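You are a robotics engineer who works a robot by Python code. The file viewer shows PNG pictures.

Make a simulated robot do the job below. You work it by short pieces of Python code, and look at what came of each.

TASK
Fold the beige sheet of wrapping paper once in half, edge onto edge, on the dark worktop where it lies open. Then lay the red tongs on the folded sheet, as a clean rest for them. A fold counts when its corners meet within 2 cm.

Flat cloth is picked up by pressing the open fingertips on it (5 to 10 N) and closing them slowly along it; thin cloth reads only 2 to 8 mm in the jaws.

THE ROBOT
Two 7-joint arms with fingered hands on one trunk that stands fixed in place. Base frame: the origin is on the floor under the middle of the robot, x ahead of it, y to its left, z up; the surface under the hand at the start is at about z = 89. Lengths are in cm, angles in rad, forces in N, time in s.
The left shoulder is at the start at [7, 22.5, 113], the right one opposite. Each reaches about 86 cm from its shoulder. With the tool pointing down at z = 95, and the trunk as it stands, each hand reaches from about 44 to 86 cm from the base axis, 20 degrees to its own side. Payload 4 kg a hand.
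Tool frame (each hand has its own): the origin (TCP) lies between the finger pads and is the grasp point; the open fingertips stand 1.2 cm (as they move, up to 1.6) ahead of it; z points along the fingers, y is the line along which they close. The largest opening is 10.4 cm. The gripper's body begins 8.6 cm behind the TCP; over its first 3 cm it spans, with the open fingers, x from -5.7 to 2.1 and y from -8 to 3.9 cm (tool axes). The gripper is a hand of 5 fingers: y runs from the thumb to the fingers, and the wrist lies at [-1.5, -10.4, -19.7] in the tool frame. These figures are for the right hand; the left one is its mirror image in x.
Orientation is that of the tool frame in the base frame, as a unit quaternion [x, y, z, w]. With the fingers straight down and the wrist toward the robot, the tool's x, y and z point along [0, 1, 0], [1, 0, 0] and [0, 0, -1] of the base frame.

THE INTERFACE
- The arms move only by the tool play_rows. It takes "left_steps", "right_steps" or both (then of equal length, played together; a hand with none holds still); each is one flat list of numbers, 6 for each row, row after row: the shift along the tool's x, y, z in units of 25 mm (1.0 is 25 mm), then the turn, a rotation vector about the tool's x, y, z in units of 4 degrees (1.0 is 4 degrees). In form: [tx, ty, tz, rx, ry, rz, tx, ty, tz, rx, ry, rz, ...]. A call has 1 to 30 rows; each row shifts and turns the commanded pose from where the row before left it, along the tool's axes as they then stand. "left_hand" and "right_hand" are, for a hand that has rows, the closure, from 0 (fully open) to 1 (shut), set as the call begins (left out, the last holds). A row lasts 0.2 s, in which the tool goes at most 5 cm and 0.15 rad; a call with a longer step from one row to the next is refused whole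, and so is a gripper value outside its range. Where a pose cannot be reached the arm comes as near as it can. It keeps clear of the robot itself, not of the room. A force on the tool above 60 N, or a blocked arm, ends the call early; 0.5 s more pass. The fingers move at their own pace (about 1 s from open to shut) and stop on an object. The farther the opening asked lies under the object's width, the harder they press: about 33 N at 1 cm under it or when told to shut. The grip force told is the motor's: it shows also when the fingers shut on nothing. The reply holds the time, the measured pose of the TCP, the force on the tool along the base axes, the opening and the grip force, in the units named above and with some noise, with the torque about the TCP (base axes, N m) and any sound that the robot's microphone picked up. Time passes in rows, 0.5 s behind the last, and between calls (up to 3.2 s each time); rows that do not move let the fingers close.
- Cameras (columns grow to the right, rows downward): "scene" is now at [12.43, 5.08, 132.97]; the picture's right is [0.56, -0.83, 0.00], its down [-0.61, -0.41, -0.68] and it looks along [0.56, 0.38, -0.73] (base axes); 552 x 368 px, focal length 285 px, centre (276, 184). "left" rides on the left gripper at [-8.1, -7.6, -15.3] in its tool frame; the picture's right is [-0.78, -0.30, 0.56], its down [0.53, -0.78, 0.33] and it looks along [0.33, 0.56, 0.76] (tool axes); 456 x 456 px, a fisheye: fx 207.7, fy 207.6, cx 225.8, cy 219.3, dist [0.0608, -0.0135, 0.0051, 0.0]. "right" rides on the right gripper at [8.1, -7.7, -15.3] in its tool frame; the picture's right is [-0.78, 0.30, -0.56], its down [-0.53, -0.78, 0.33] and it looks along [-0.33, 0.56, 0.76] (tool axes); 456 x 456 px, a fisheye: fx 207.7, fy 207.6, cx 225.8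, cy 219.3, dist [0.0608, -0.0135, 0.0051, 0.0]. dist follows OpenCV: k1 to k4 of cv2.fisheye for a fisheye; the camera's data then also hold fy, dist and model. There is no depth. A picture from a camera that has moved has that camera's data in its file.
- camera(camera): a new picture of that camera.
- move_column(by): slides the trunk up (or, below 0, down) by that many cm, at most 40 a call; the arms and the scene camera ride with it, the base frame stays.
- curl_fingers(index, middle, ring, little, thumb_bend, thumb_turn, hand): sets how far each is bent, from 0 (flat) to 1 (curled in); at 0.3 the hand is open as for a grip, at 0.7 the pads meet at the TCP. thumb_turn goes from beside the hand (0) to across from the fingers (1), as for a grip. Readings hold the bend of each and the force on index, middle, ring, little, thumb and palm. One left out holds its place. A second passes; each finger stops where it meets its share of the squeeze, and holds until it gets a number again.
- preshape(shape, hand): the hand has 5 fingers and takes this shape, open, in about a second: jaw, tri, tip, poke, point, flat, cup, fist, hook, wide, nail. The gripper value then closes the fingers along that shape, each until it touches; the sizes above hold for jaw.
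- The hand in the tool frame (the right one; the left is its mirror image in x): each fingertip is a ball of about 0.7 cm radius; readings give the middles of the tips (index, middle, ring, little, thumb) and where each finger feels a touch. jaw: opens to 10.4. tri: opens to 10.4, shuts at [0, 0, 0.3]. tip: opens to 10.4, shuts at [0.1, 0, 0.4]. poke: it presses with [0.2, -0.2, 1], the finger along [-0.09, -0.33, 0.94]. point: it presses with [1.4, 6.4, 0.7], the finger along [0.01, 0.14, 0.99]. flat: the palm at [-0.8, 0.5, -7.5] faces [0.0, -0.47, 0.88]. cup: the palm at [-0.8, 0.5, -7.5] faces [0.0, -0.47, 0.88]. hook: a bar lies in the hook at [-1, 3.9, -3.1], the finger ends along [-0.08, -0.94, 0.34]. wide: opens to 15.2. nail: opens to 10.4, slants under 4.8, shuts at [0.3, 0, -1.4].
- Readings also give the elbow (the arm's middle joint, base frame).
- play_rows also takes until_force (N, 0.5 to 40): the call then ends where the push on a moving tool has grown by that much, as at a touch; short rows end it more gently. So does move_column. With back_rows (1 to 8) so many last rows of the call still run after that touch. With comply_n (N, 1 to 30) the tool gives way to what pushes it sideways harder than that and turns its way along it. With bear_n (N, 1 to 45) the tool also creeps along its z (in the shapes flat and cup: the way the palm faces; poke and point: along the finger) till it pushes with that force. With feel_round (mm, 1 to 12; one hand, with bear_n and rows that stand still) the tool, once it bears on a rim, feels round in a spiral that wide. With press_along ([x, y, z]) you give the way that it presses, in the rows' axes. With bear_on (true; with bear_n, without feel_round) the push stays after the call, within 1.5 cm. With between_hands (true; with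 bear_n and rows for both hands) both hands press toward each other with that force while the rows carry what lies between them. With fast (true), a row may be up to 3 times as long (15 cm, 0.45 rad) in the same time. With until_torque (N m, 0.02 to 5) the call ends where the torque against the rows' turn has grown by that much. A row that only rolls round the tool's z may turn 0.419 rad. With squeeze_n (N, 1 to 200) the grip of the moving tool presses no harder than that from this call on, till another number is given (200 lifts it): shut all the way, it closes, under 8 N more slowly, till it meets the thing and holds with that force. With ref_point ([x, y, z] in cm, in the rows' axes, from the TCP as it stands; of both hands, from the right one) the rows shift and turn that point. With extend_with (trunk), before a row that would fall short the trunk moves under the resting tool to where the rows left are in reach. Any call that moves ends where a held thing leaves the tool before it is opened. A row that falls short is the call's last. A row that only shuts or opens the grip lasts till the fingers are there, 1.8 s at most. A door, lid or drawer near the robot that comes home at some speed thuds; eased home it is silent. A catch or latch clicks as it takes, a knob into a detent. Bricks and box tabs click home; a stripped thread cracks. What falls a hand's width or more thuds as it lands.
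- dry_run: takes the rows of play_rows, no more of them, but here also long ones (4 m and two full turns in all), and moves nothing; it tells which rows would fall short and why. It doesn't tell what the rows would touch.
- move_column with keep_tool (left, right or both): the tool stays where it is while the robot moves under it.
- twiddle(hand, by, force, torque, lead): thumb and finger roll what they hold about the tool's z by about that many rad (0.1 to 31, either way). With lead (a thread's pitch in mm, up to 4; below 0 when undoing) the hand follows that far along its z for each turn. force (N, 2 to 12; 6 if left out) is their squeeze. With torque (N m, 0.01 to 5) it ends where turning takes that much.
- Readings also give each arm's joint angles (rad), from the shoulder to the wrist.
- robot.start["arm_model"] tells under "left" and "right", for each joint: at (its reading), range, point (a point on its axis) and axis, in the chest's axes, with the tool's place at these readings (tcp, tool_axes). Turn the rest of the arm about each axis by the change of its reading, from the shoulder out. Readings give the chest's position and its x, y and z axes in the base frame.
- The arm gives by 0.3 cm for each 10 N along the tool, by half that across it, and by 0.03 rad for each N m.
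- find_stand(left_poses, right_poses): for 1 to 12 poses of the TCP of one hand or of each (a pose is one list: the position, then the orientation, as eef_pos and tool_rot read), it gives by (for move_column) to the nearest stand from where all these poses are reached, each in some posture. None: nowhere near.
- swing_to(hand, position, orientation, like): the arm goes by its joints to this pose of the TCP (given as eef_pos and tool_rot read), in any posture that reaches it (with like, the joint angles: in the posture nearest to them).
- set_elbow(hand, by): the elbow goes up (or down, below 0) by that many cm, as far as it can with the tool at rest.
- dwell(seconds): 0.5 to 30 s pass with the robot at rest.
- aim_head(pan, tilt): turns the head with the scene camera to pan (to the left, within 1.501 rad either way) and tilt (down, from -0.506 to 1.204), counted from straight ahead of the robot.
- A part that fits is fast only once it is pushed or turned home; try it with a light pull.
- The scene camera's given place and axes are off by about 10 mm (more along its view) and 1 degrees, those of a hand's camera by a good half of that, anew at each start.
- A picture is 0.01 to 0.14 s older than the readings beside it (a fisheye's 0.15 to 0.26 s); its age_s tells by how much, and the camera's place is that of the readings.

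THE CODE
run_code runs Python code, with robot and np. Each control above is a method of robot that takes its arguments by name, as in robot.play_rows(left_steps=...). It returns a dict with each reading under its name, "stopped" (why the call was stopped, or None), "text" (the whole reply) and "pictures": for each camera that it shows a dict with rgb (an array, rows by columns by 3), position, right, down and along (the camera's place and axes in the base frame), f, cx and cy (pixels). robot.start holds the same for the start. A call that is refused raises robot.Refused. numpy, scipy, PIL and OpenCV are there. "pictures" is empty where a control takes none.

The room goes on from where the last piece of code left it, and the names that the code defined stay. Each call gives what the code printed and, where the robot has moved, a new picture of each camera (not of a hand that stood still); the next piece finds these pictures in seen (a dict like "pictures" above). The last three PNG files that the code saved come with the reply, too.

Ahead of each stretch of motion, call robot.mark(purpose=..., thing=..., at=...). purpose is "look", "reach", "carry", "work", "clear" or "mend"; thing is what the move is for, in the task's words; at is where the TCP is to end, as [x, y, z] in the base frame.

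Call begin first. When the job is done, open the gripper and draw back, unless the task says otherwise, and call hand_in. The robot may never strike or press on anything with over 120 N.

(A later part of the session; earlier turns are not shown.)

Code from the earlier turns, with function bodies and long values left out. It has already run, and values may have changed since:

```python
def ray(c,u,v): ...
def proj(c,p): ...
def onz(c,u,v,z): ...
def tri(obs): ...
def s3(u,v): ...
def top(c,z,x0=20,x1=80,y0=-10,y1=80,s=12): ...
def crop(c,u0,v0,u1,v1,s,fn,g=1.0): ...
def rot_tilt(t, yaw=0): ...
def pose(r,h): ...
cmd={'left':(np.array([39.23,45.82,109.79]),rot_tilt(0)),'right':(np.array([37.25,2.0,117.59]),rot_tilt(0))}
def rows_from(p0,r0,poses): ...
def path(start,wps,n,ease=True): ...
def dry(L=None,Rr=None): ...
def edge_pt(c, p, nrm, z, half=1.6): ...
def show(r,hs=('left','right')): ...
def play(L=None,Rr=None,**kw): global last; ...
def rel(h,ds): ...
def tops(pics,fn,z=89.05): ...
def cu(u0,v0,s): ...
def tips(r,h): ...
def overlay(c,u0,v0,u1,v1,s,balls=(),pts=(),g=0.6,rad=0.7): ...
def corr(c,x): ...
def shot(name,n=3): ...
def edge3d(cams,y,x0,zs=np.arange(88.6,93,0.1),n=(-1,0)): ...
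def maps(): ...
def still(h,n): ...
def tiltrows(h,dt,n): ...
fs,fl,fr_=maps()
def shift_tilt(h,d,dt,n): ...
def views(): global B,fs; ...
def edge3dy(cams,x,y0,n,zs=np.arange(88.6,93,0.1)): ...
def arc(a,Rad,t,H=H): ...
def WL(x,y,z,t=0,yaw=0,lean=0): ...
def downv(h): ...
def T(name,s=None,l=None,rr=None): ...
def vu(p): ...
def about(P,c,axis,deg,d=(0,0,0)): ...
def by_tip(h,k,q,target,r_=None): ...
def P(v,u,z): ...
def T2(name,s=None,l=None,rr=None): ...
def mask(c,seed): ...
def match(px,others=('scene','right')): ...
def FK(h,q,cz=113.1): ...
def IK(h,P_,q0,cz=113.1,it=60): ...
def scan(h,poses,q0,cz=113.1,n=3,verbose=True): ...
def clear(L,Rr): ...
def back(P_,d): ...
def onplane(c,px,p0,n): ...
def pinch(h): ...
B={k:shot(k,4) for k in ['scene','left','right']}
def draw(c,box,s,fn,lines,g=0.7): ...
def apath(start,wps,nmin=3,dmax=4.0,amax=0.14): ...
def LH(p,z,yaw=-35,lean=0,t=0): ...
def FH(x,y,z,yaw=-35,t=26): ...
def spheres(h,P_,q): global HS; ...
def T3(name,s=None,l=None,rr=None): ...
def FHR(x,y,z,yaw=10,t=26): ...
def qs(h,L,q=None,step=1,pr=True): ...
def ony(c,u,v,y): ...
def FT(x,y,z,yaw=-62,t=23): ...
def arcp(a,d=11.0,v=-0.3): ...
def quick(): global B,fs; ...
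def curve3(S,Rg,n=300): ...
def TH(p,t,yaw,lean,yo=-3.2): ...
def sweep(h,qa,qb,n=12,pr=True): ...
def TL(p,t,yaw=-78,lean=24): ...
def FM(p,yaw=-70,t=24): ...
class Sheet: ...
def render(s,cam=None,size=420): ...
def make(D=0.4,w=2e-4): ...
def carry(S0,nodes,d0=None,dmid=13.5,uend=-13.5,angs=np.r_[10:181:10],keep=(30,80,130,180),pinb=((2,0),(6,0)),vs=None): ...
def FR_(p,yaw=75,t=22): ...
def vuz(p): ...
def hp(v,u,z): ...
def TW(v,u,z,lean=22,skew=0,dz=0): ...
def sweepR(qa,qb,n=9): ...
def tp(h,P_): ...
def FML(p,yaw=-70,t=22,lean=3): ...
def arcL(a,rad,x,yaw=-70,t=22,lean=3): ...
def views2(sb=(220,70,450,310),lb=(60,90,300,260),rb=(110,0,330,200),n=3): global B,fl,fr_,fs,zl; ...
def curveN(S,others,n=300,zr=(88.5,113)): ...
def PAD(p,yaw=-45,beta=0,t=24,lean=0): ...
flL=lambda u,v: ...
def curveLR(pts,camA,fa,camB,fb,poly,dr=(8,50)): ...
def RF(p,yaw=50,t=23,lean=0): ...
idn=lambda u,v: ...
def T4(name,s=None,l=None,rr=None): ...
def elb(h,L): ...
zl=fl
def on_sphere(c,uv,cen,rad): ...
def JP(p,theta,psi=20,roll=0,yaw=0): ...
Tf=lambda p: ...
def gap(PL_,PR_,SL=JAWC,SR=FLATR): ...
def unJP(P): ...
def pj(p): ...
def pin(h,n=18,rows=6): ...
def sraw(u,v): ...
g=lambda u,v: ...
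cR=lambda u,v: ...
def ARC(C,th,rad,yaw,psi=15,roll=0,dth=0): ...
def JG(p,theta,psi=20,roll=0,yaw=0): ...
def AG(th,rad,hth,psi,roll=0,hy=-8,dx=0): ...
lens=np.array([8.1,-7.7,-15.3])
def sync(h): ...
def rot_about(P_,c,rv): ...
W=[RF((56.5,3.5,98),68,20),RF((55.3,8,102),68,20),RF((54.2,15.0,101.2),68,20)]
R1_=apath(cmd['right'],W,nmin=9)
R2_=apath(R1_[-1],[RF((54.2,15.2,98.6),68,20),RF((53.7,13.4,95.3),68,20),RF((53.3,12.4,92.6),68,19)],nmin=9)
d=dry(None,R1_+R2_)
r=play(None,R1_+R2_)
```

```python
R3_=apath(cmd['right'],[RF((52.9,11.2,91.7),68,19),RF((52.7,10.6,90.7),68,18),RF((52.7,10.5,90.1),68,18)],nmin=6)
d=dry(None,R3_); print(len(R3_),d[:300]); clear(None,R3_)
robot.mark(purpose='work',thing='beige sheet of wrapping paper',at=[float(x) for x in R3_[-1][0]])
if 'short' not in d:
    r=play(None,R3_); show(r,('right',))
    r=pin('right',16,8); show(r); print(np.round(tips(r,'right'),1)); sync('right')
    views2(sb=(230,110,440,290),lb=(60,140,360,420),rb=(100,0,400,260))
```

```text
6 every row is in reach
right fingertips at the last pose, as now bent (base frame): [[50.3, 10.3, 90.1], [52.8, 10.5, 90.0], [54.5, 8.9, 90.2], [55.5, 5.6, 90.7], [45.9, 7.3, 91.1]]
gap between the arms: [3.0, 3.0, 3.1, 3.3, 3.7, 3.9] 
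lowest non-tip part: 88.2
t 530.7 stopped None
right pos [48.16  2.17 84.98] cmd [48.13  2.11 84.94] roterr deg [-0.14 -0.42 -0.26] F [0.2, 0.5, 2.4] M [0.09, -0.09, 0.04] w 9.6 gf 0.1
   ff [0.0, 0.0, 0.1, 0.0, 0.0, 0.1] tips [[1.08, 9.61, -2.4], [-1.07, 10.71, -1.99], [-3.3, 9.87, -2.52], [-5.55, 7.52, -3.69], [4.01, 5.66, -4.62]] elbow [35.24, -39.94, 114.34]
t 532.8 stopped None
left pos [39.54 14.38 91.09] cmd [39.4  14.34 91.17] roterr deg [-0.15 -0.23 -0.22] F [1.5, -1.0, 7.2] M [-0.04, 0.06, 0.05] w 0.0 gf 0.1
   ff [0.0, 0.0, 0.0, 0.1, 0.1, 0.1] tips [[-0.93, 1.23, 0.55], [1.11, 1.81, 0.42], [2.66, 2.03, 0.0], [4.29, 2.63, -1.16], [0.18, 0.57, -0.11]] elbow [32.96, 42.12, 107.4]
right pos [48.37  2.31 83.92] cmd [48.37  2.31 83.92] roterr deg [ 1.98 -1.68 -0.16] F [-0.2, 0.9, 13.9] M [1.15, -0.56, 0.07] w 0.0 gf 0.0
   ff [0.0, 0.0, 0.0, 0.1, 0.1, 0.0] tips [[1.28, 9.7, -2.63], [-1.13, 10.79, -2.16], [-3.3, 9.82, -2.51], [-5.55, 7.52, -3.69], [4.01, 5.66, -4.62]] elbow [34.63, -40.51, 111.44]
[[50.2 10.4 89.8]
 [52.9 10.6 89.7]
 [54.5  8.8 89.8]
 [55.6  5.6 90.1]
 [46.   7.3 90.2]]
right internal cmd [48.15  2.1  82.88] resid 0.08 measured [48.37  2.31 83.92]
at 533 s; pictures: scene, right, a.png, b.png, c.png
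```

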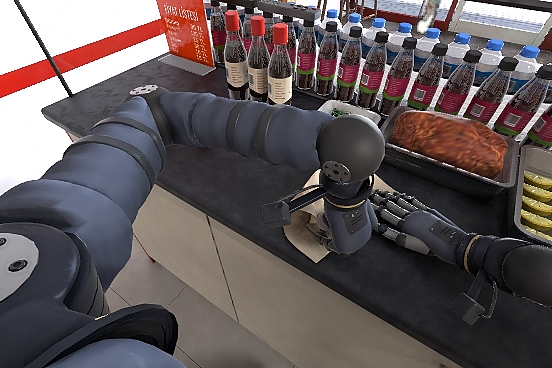

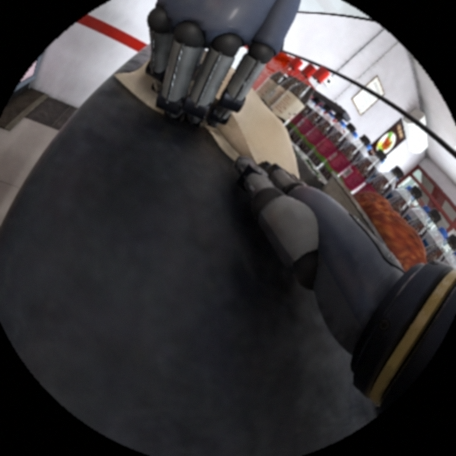

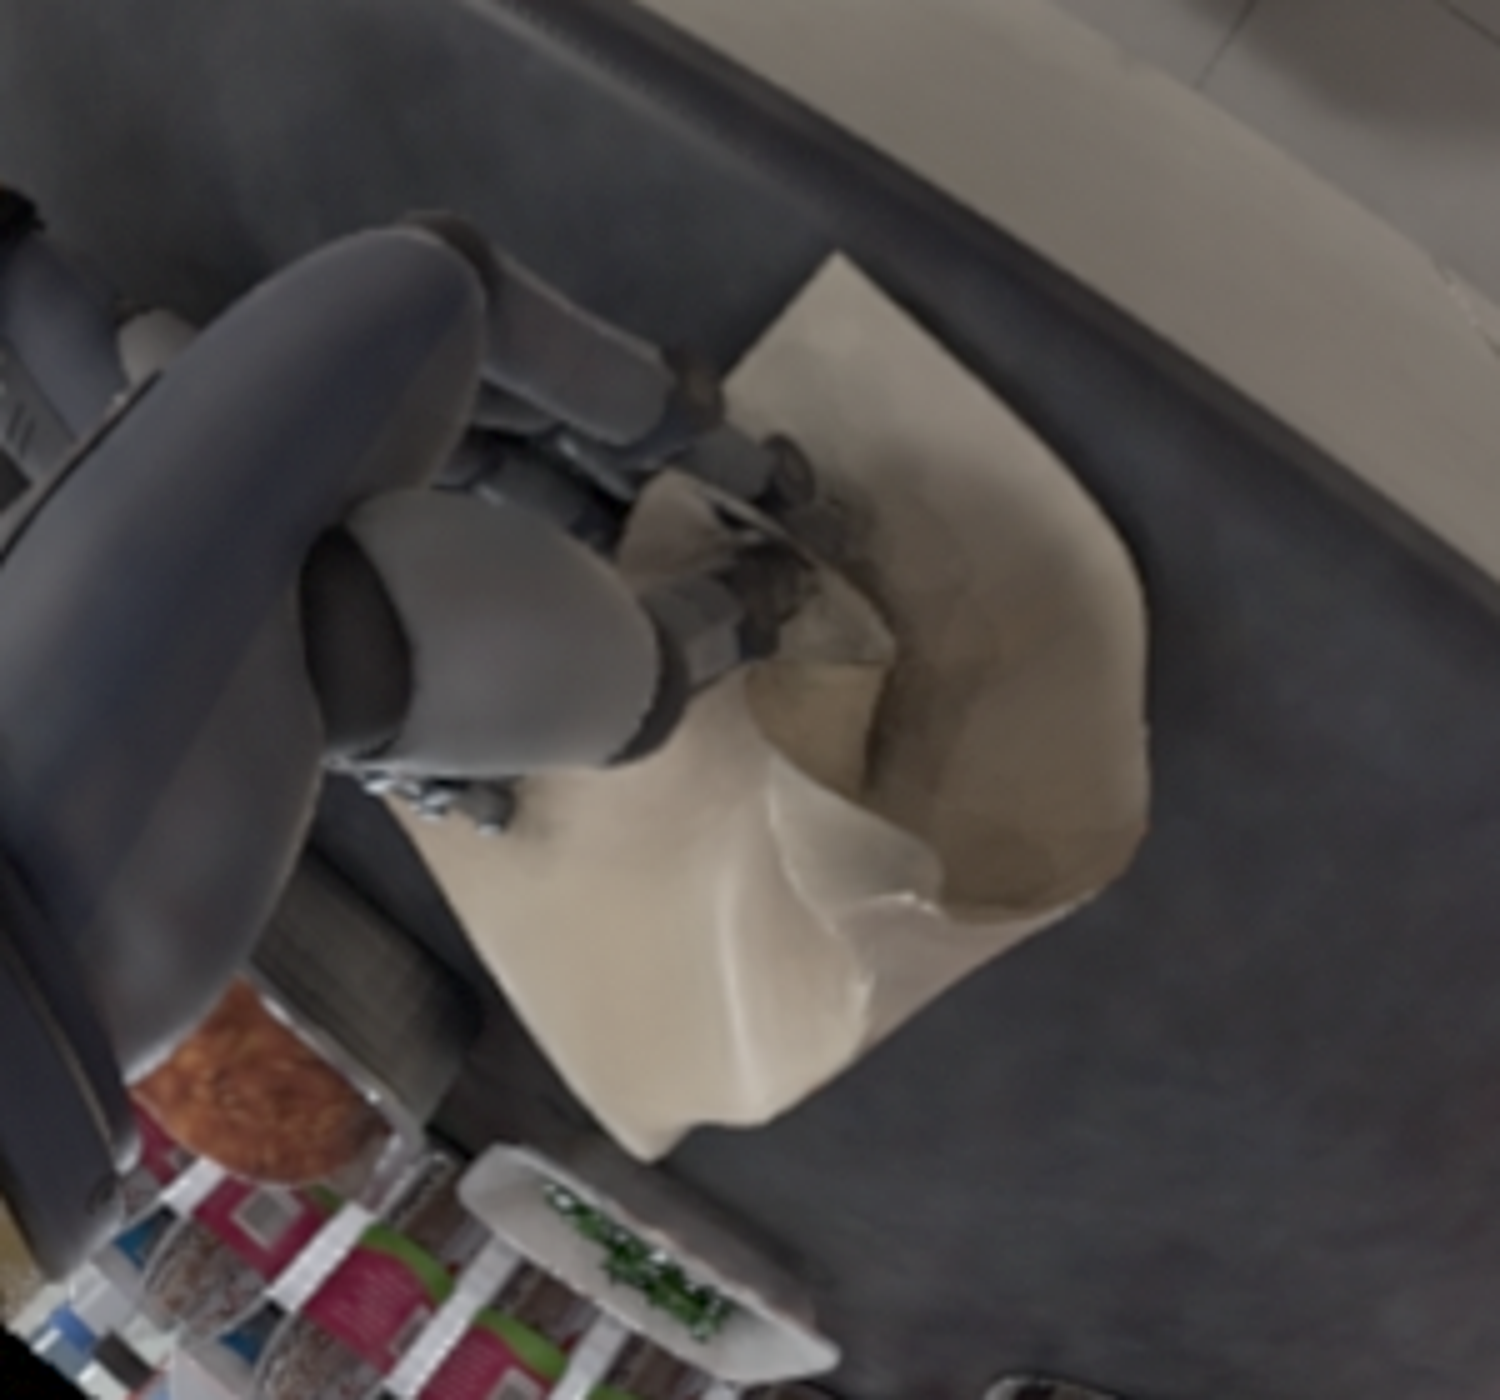

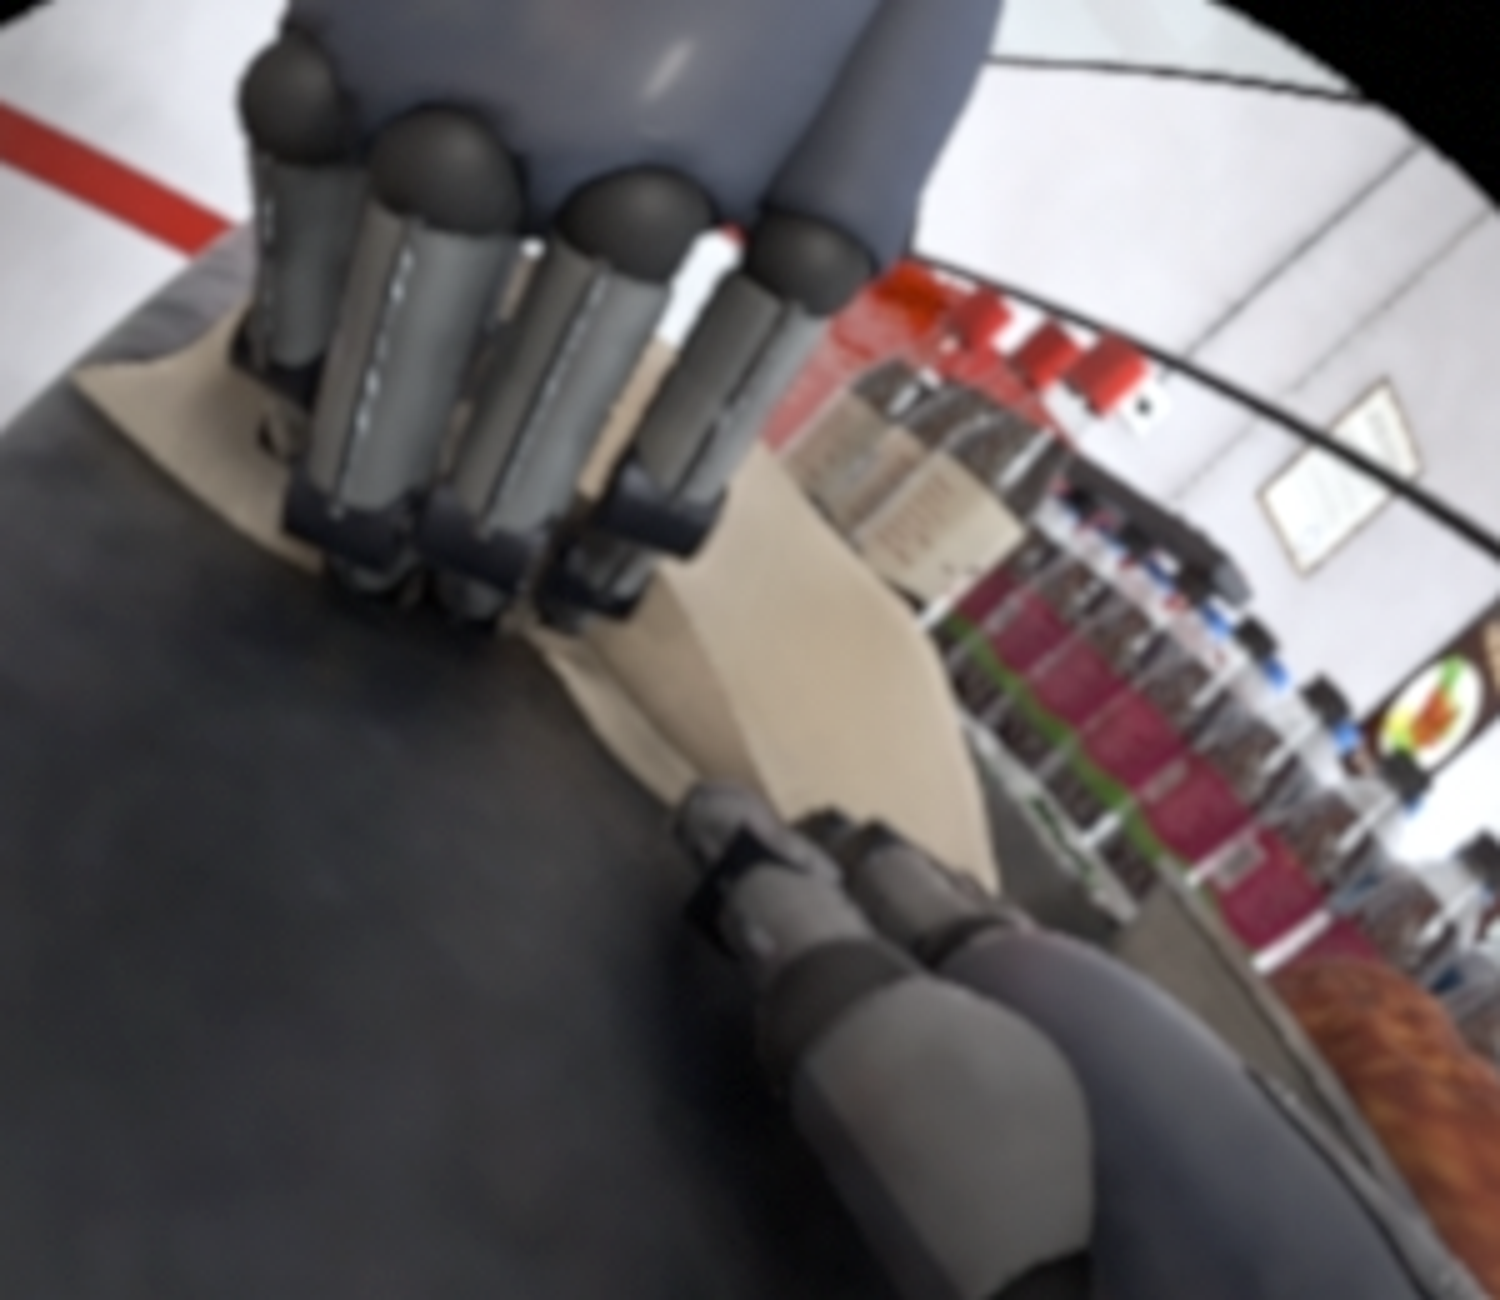

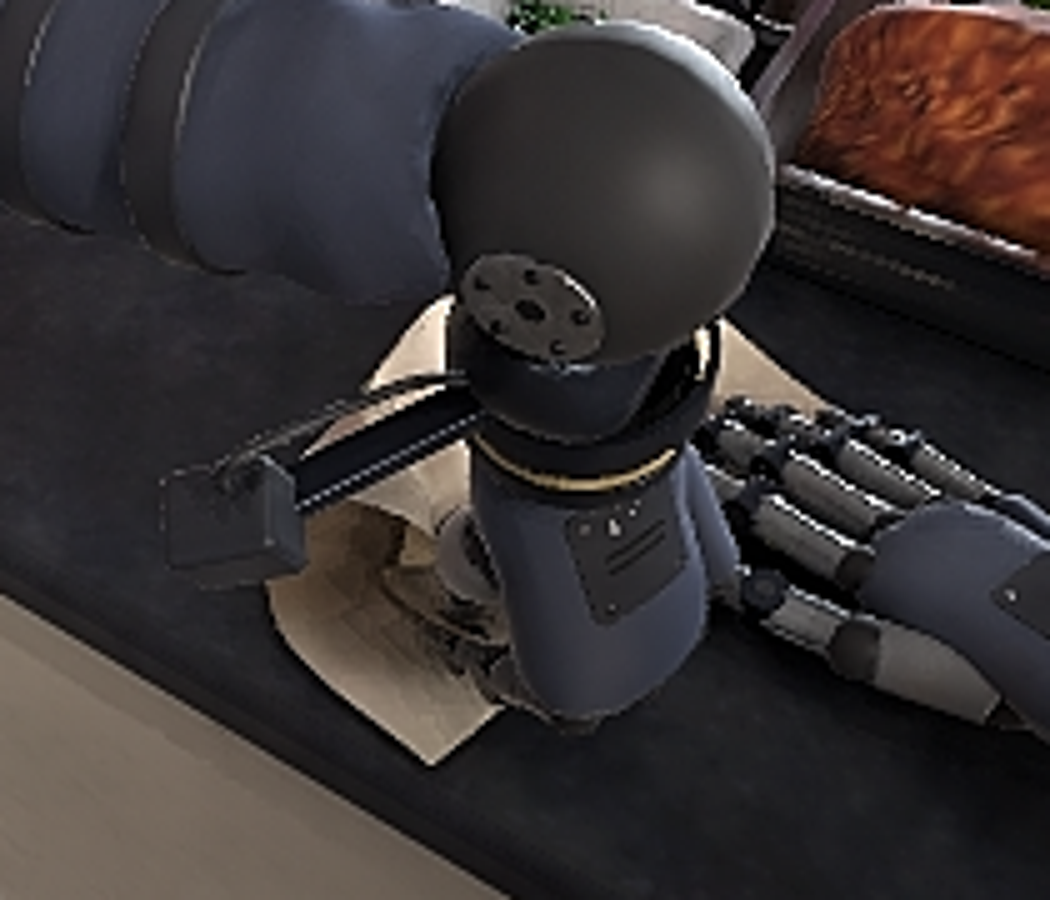

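```python
sync('left'); p,q=cmd['left']
back=q.apply([0,0,-1])
W=[(p+[0,0,0.6]+back*1.0,q),(p+back*5+[0,0,1],q),JP((38,13,104),115,15,-3,-8),JP((40,20,108),95,12,0,-8)]
L=apath(cmd['left'],W,nmin=12)
d=dry(L); print(len(L),d[:300]); clear(L,None)
robot.mark(purpose='clear',thing='beige sheet of wrapping paper',at=[float(x) for x in L[-1][0]])
if 'short' not in d:
    r=robot.curl_fingers(hand='left',thumb_bend=0.42); print(r['left_bend'],r['left_fingertips'])
    r=play(L); show(r)
    views2(sb=(230,110,440,290),lb=(120,80,420,400),rb=(100,0,400,260))
```

```text
left internal cmd [39.38 14.37 90.89] resid 0.07 measured [39.54 14.38 91.09]
12 every row is in reach
left fingertips at the last pose, as now bent (base frame): [[39.2, 19.0, 107.1], [41.0, 18.0, 107.7], [42.4, 17.6, 108.4], [43.6, 16.6, 109.8], [40.2, 19.3, 108.1]]
gap between the arms: [6.1, 7.1, 8.1, 9.2, 10.9, 12.6, 14.1, 15.6, 17.0, 18.1, 19.1, 19.7] 
lowest non-tip part: 86.1
[0.7, 0.64, 0.61, 0.57, 0.46, 1.0] [[-0.65, 0.66, 0.29], [1.1, 1.51, 0.29], [2.66, 2.03, 0.0], [4.29, 2.63, -1.16], [0.56, -4.24, 0.32]]
t 535.3 stopped stopped in row 3 (left hand): the held thing left the tool; the commanded pose is now the measured one
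left pos [39.07 13.83 92.34] cmd [ 40.  20. 108.] roterr deg [31.92 -7.33 -6.81] F [-1.2, 0.1, -0.3] M [-0.03, -0.04, 0.03] w 3.59 gf 0.2
   ff [0.0, 0.0, 0.0, 0.0, 0.0, 0.0] tips [[-0.65, 0.66, 0.29], [1.1, 1.6, 0.43], [2.66, 2.03, 0.0], [4.29, 2.63, -1.16], [0.59, -4.26, 0.2]] elbow [33.7, 41.51, 107.77]
right pos [48.31  2.3  84.03] cmd [48.15  2.1  82.88] roterr deg [ 2.55 -1.79 -0.16] F [1.1, 2.8, 16.4] M [1.14, -0.5, -0.03] w 0.0 gf 0.0
   ff [0.1, 0.1, 0.1, 0.0, 0.0, 0.1] tips [[1.23, 9.57, -2.44], [-1.14, 10.61, -1.97], [-3.22, 9.79, -2.34], [-5.55, 7.52, -3.69], [4.01, 5.66, -4.62]] elbow [34.78, -40.91, 111.45]
at 536 s; pictures: scene, right, left, a.png, b.png, c.png
```

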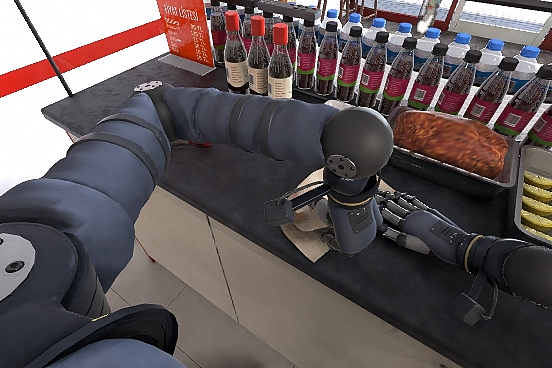

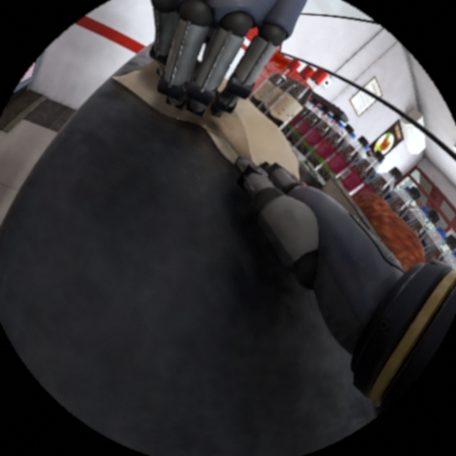

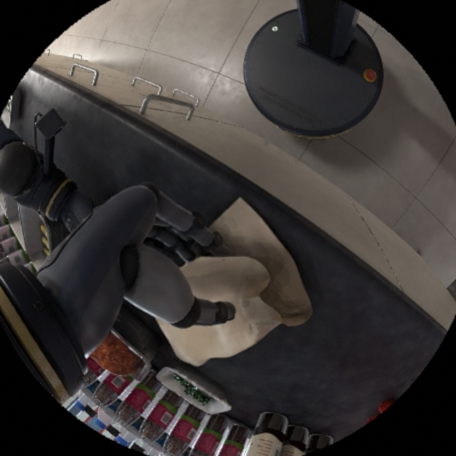

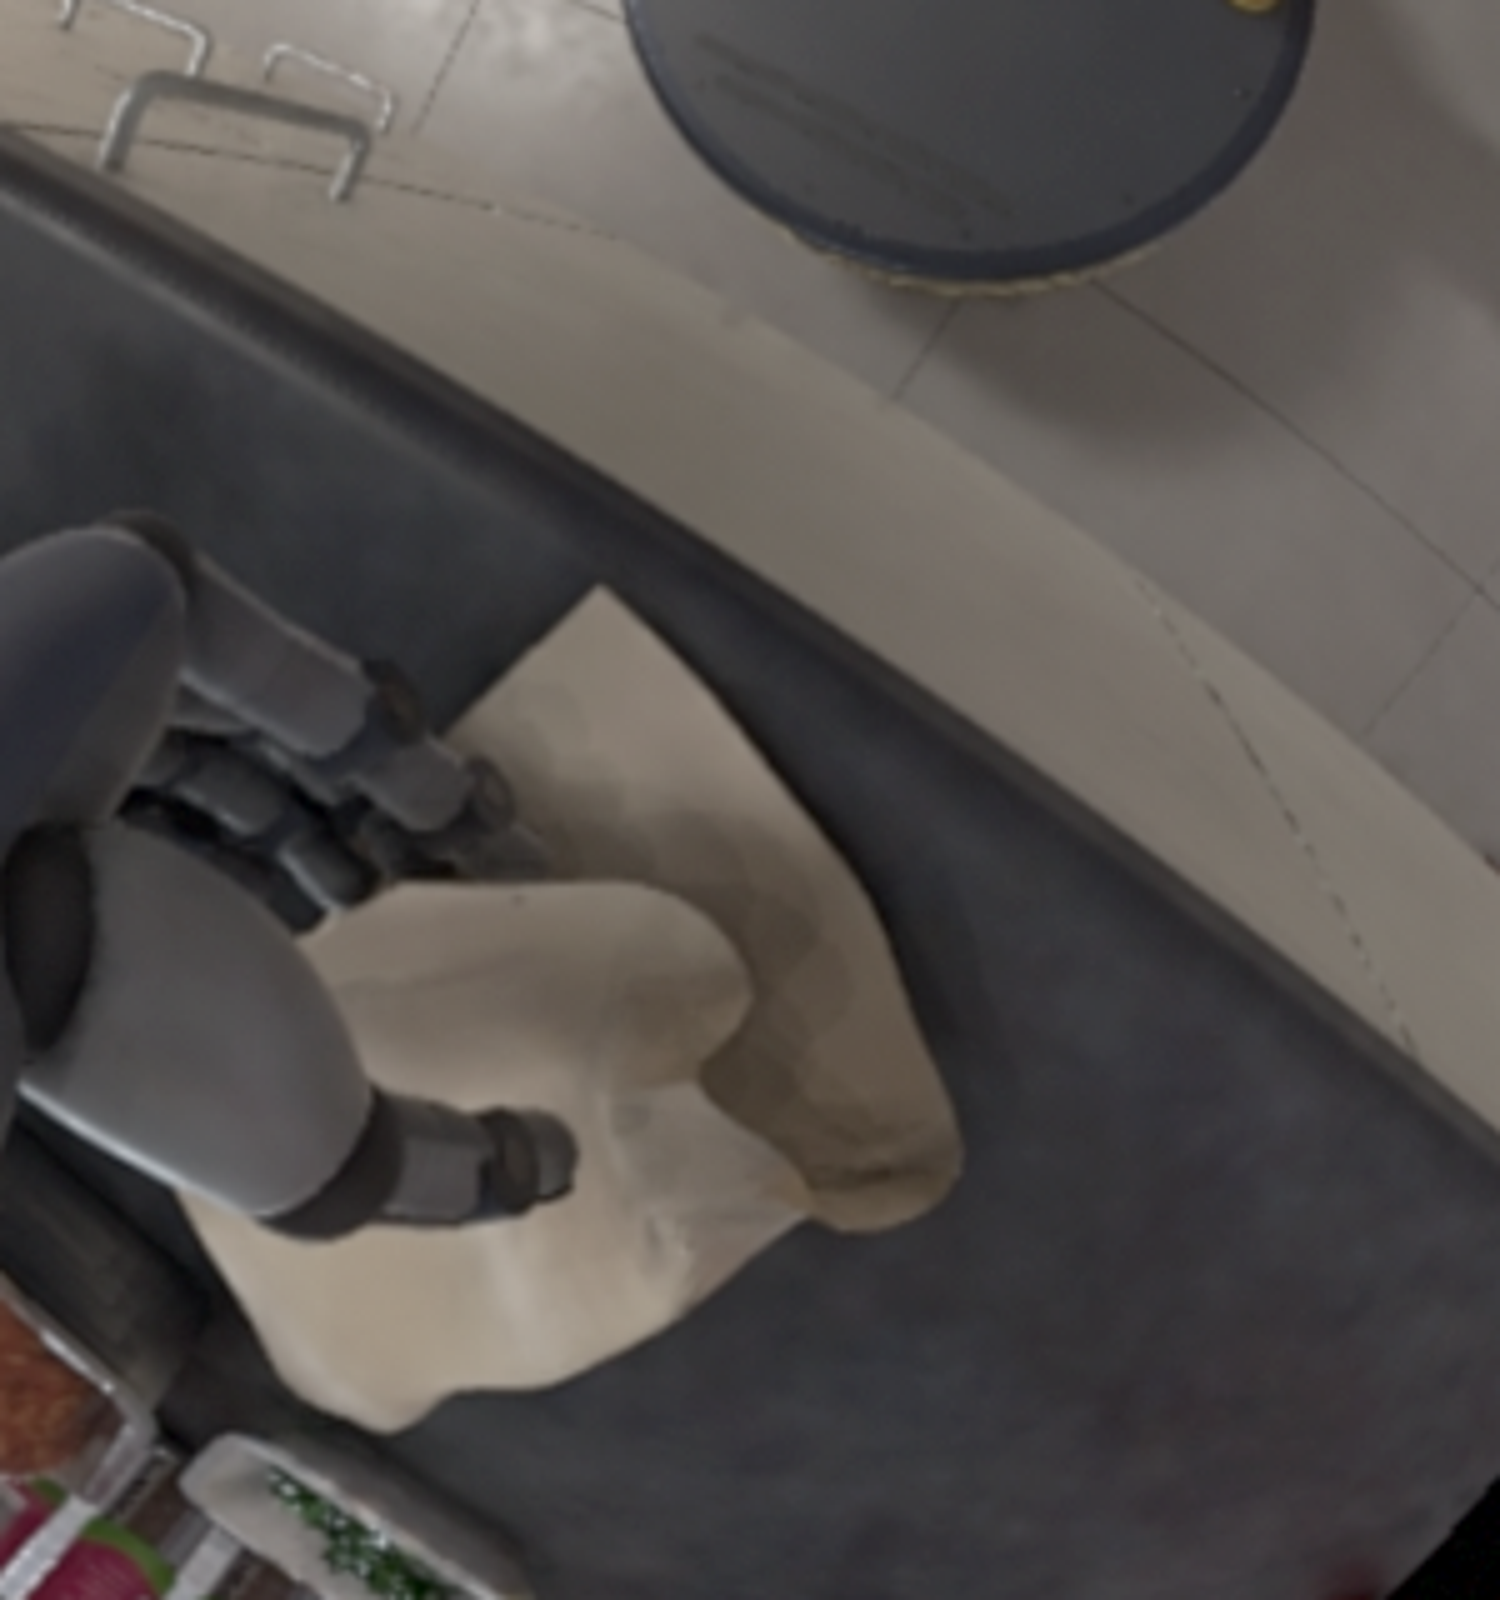

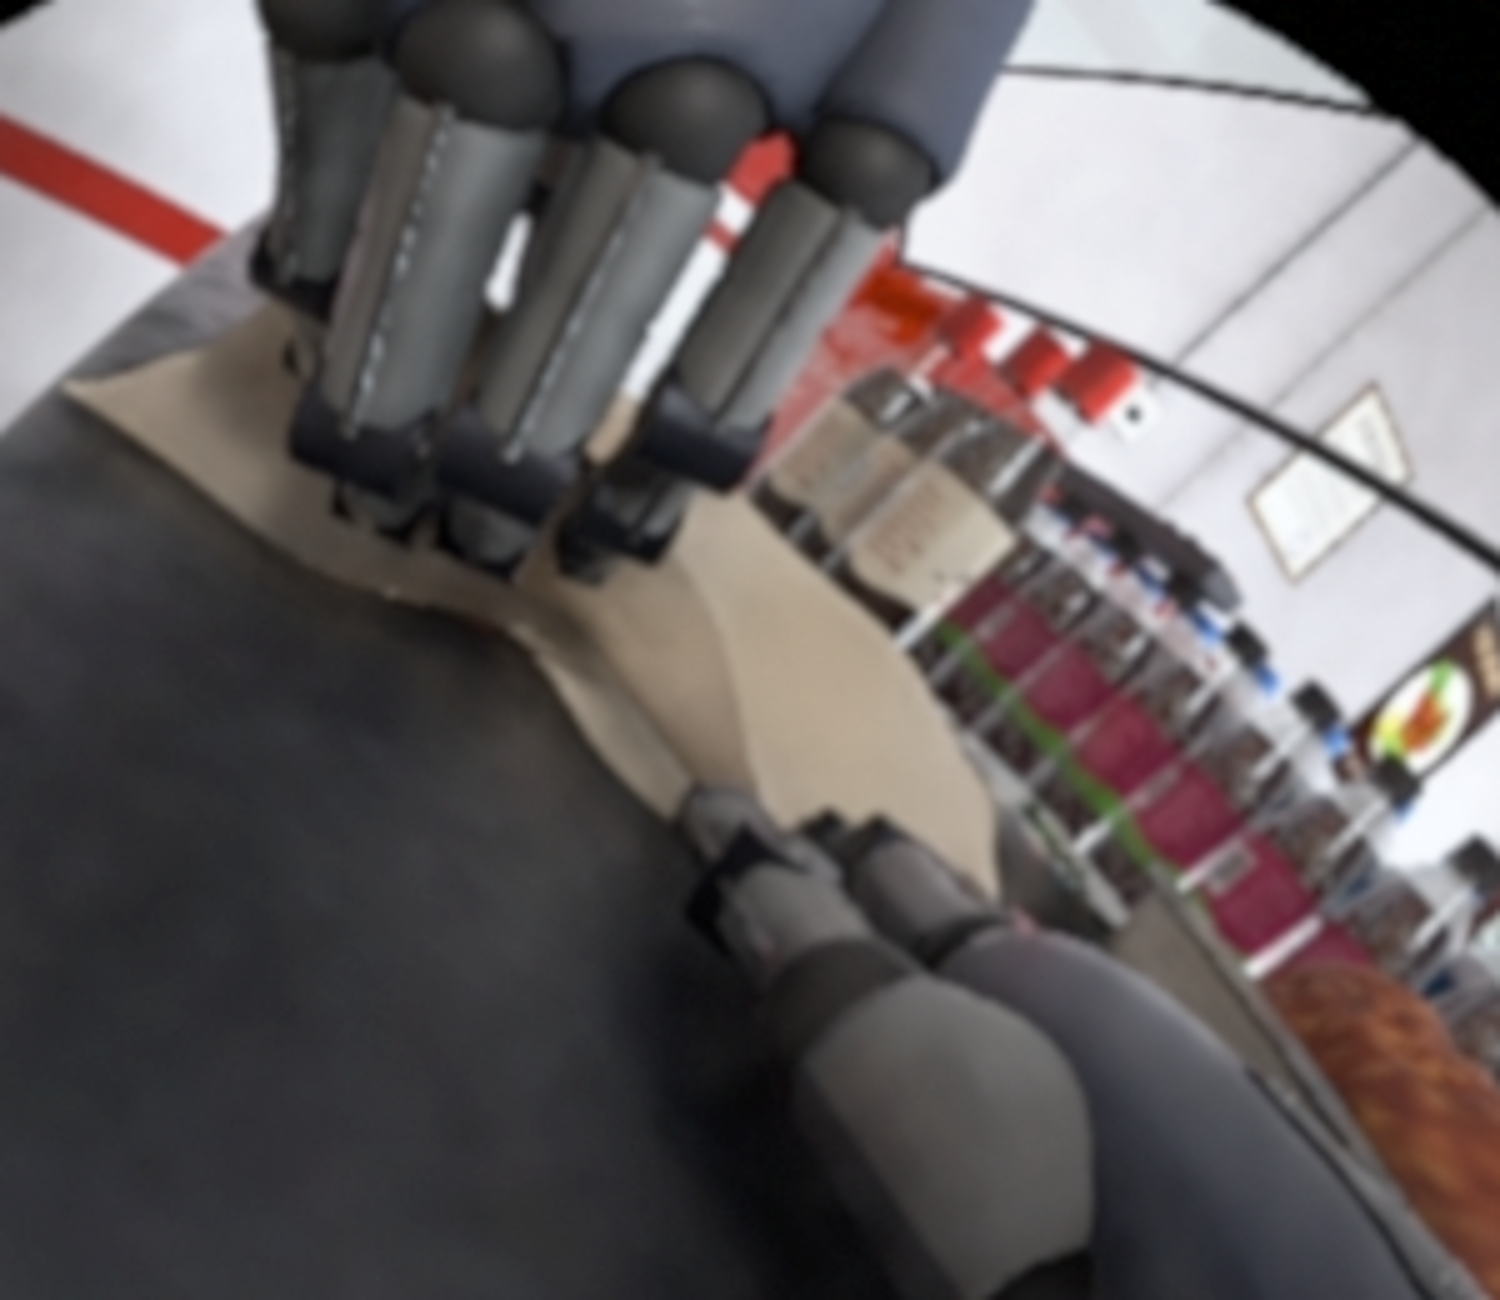

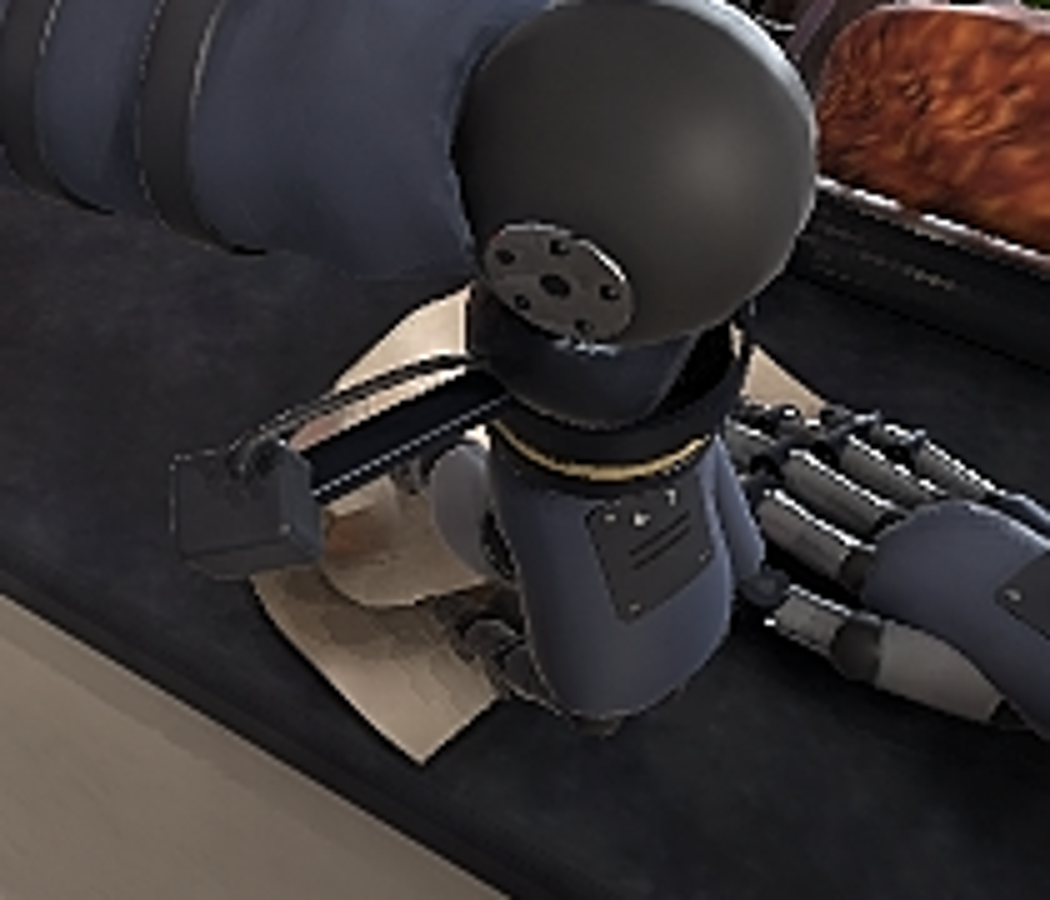

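```python
cmd['left']=pose(r,'left'); p,q=cmd['left']
W=[(p+back*4+[-0.5,0,0.5],q),JP((37,12,103),118,15,-3,-8),JP((41,21,108),92,12,0,-8)]
L=apath(cmd['left'],W,nmin=11)
d=dry(L); print(len(L),d[:300]); clear(L,None)
if 'short' not in d:
    r=play(L); show(r)
    if r['stopped']: cmd['left']=pose(r,'left')
    views2(sb=(230,110,440,290),lb=(120,80,420,400),rb=(100,0,400,260))
```

```text
11 every row is in reach
left fingertips at the last pose, as now bent (base frame): [[40.2, 20.4, 107.6], [41.8, 19.1, 107.9], [43.2, 18.5, 108.6], [44.4, 17.6, 110.1], [42.1, 25.0, 108.1]]
gap between the arms: [7.1, 8.3, 9.4, 10.9, 12.3, 13.9, 15.7, 17.3, 18.4, 19.4, 20.0] 
lowest non-tip part: 86.1
t 539.1 stopped None
left pos [ 40.96  20.92 107.93] cmd [ 41.  21. 108.] roterr deg [-0.01 -0.06  0.02] F [-0.8, 0.5, 0.8] M [0.0, 0.02, 0.0] w 3.59 gf 0.1
   ff [0.1, 0.1, 0.0, 0.0, 0.0, 0.1] tips [[-0.65, 0.66, 0.29], [1.1, 1.6, 0.43], [2.66, 2.03, 0.0], [4.29, 2.63, -1.16], [0.59, -4.26, 0.2]] elbow [22.71, 51.56, 112.12]
right pos [48.35  2.31 84.02] cmd [48.15  2.1  82.88] roterr deg [ 2.65 -1.89 -0.4 ] F [0.8, 1.2, 16.3] M [1.34, -0.66, -0.04] w 9.63 gf 0.0
   ff [0.0, 0.1, 0.1, 0.0, 0.1, 0.1] tips [[1.19, 9.63, -2.53], [-0.97, 10.62, -2.04], [-3.2, 9.88, -2.46], [-5.55, 7.52, -3.69], [4.01, 5.66, -4.62]] elbow [34.59, -40.86, 111.3]
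at 539 s; pictures: scene, left, a.png, b.png, c.png
```

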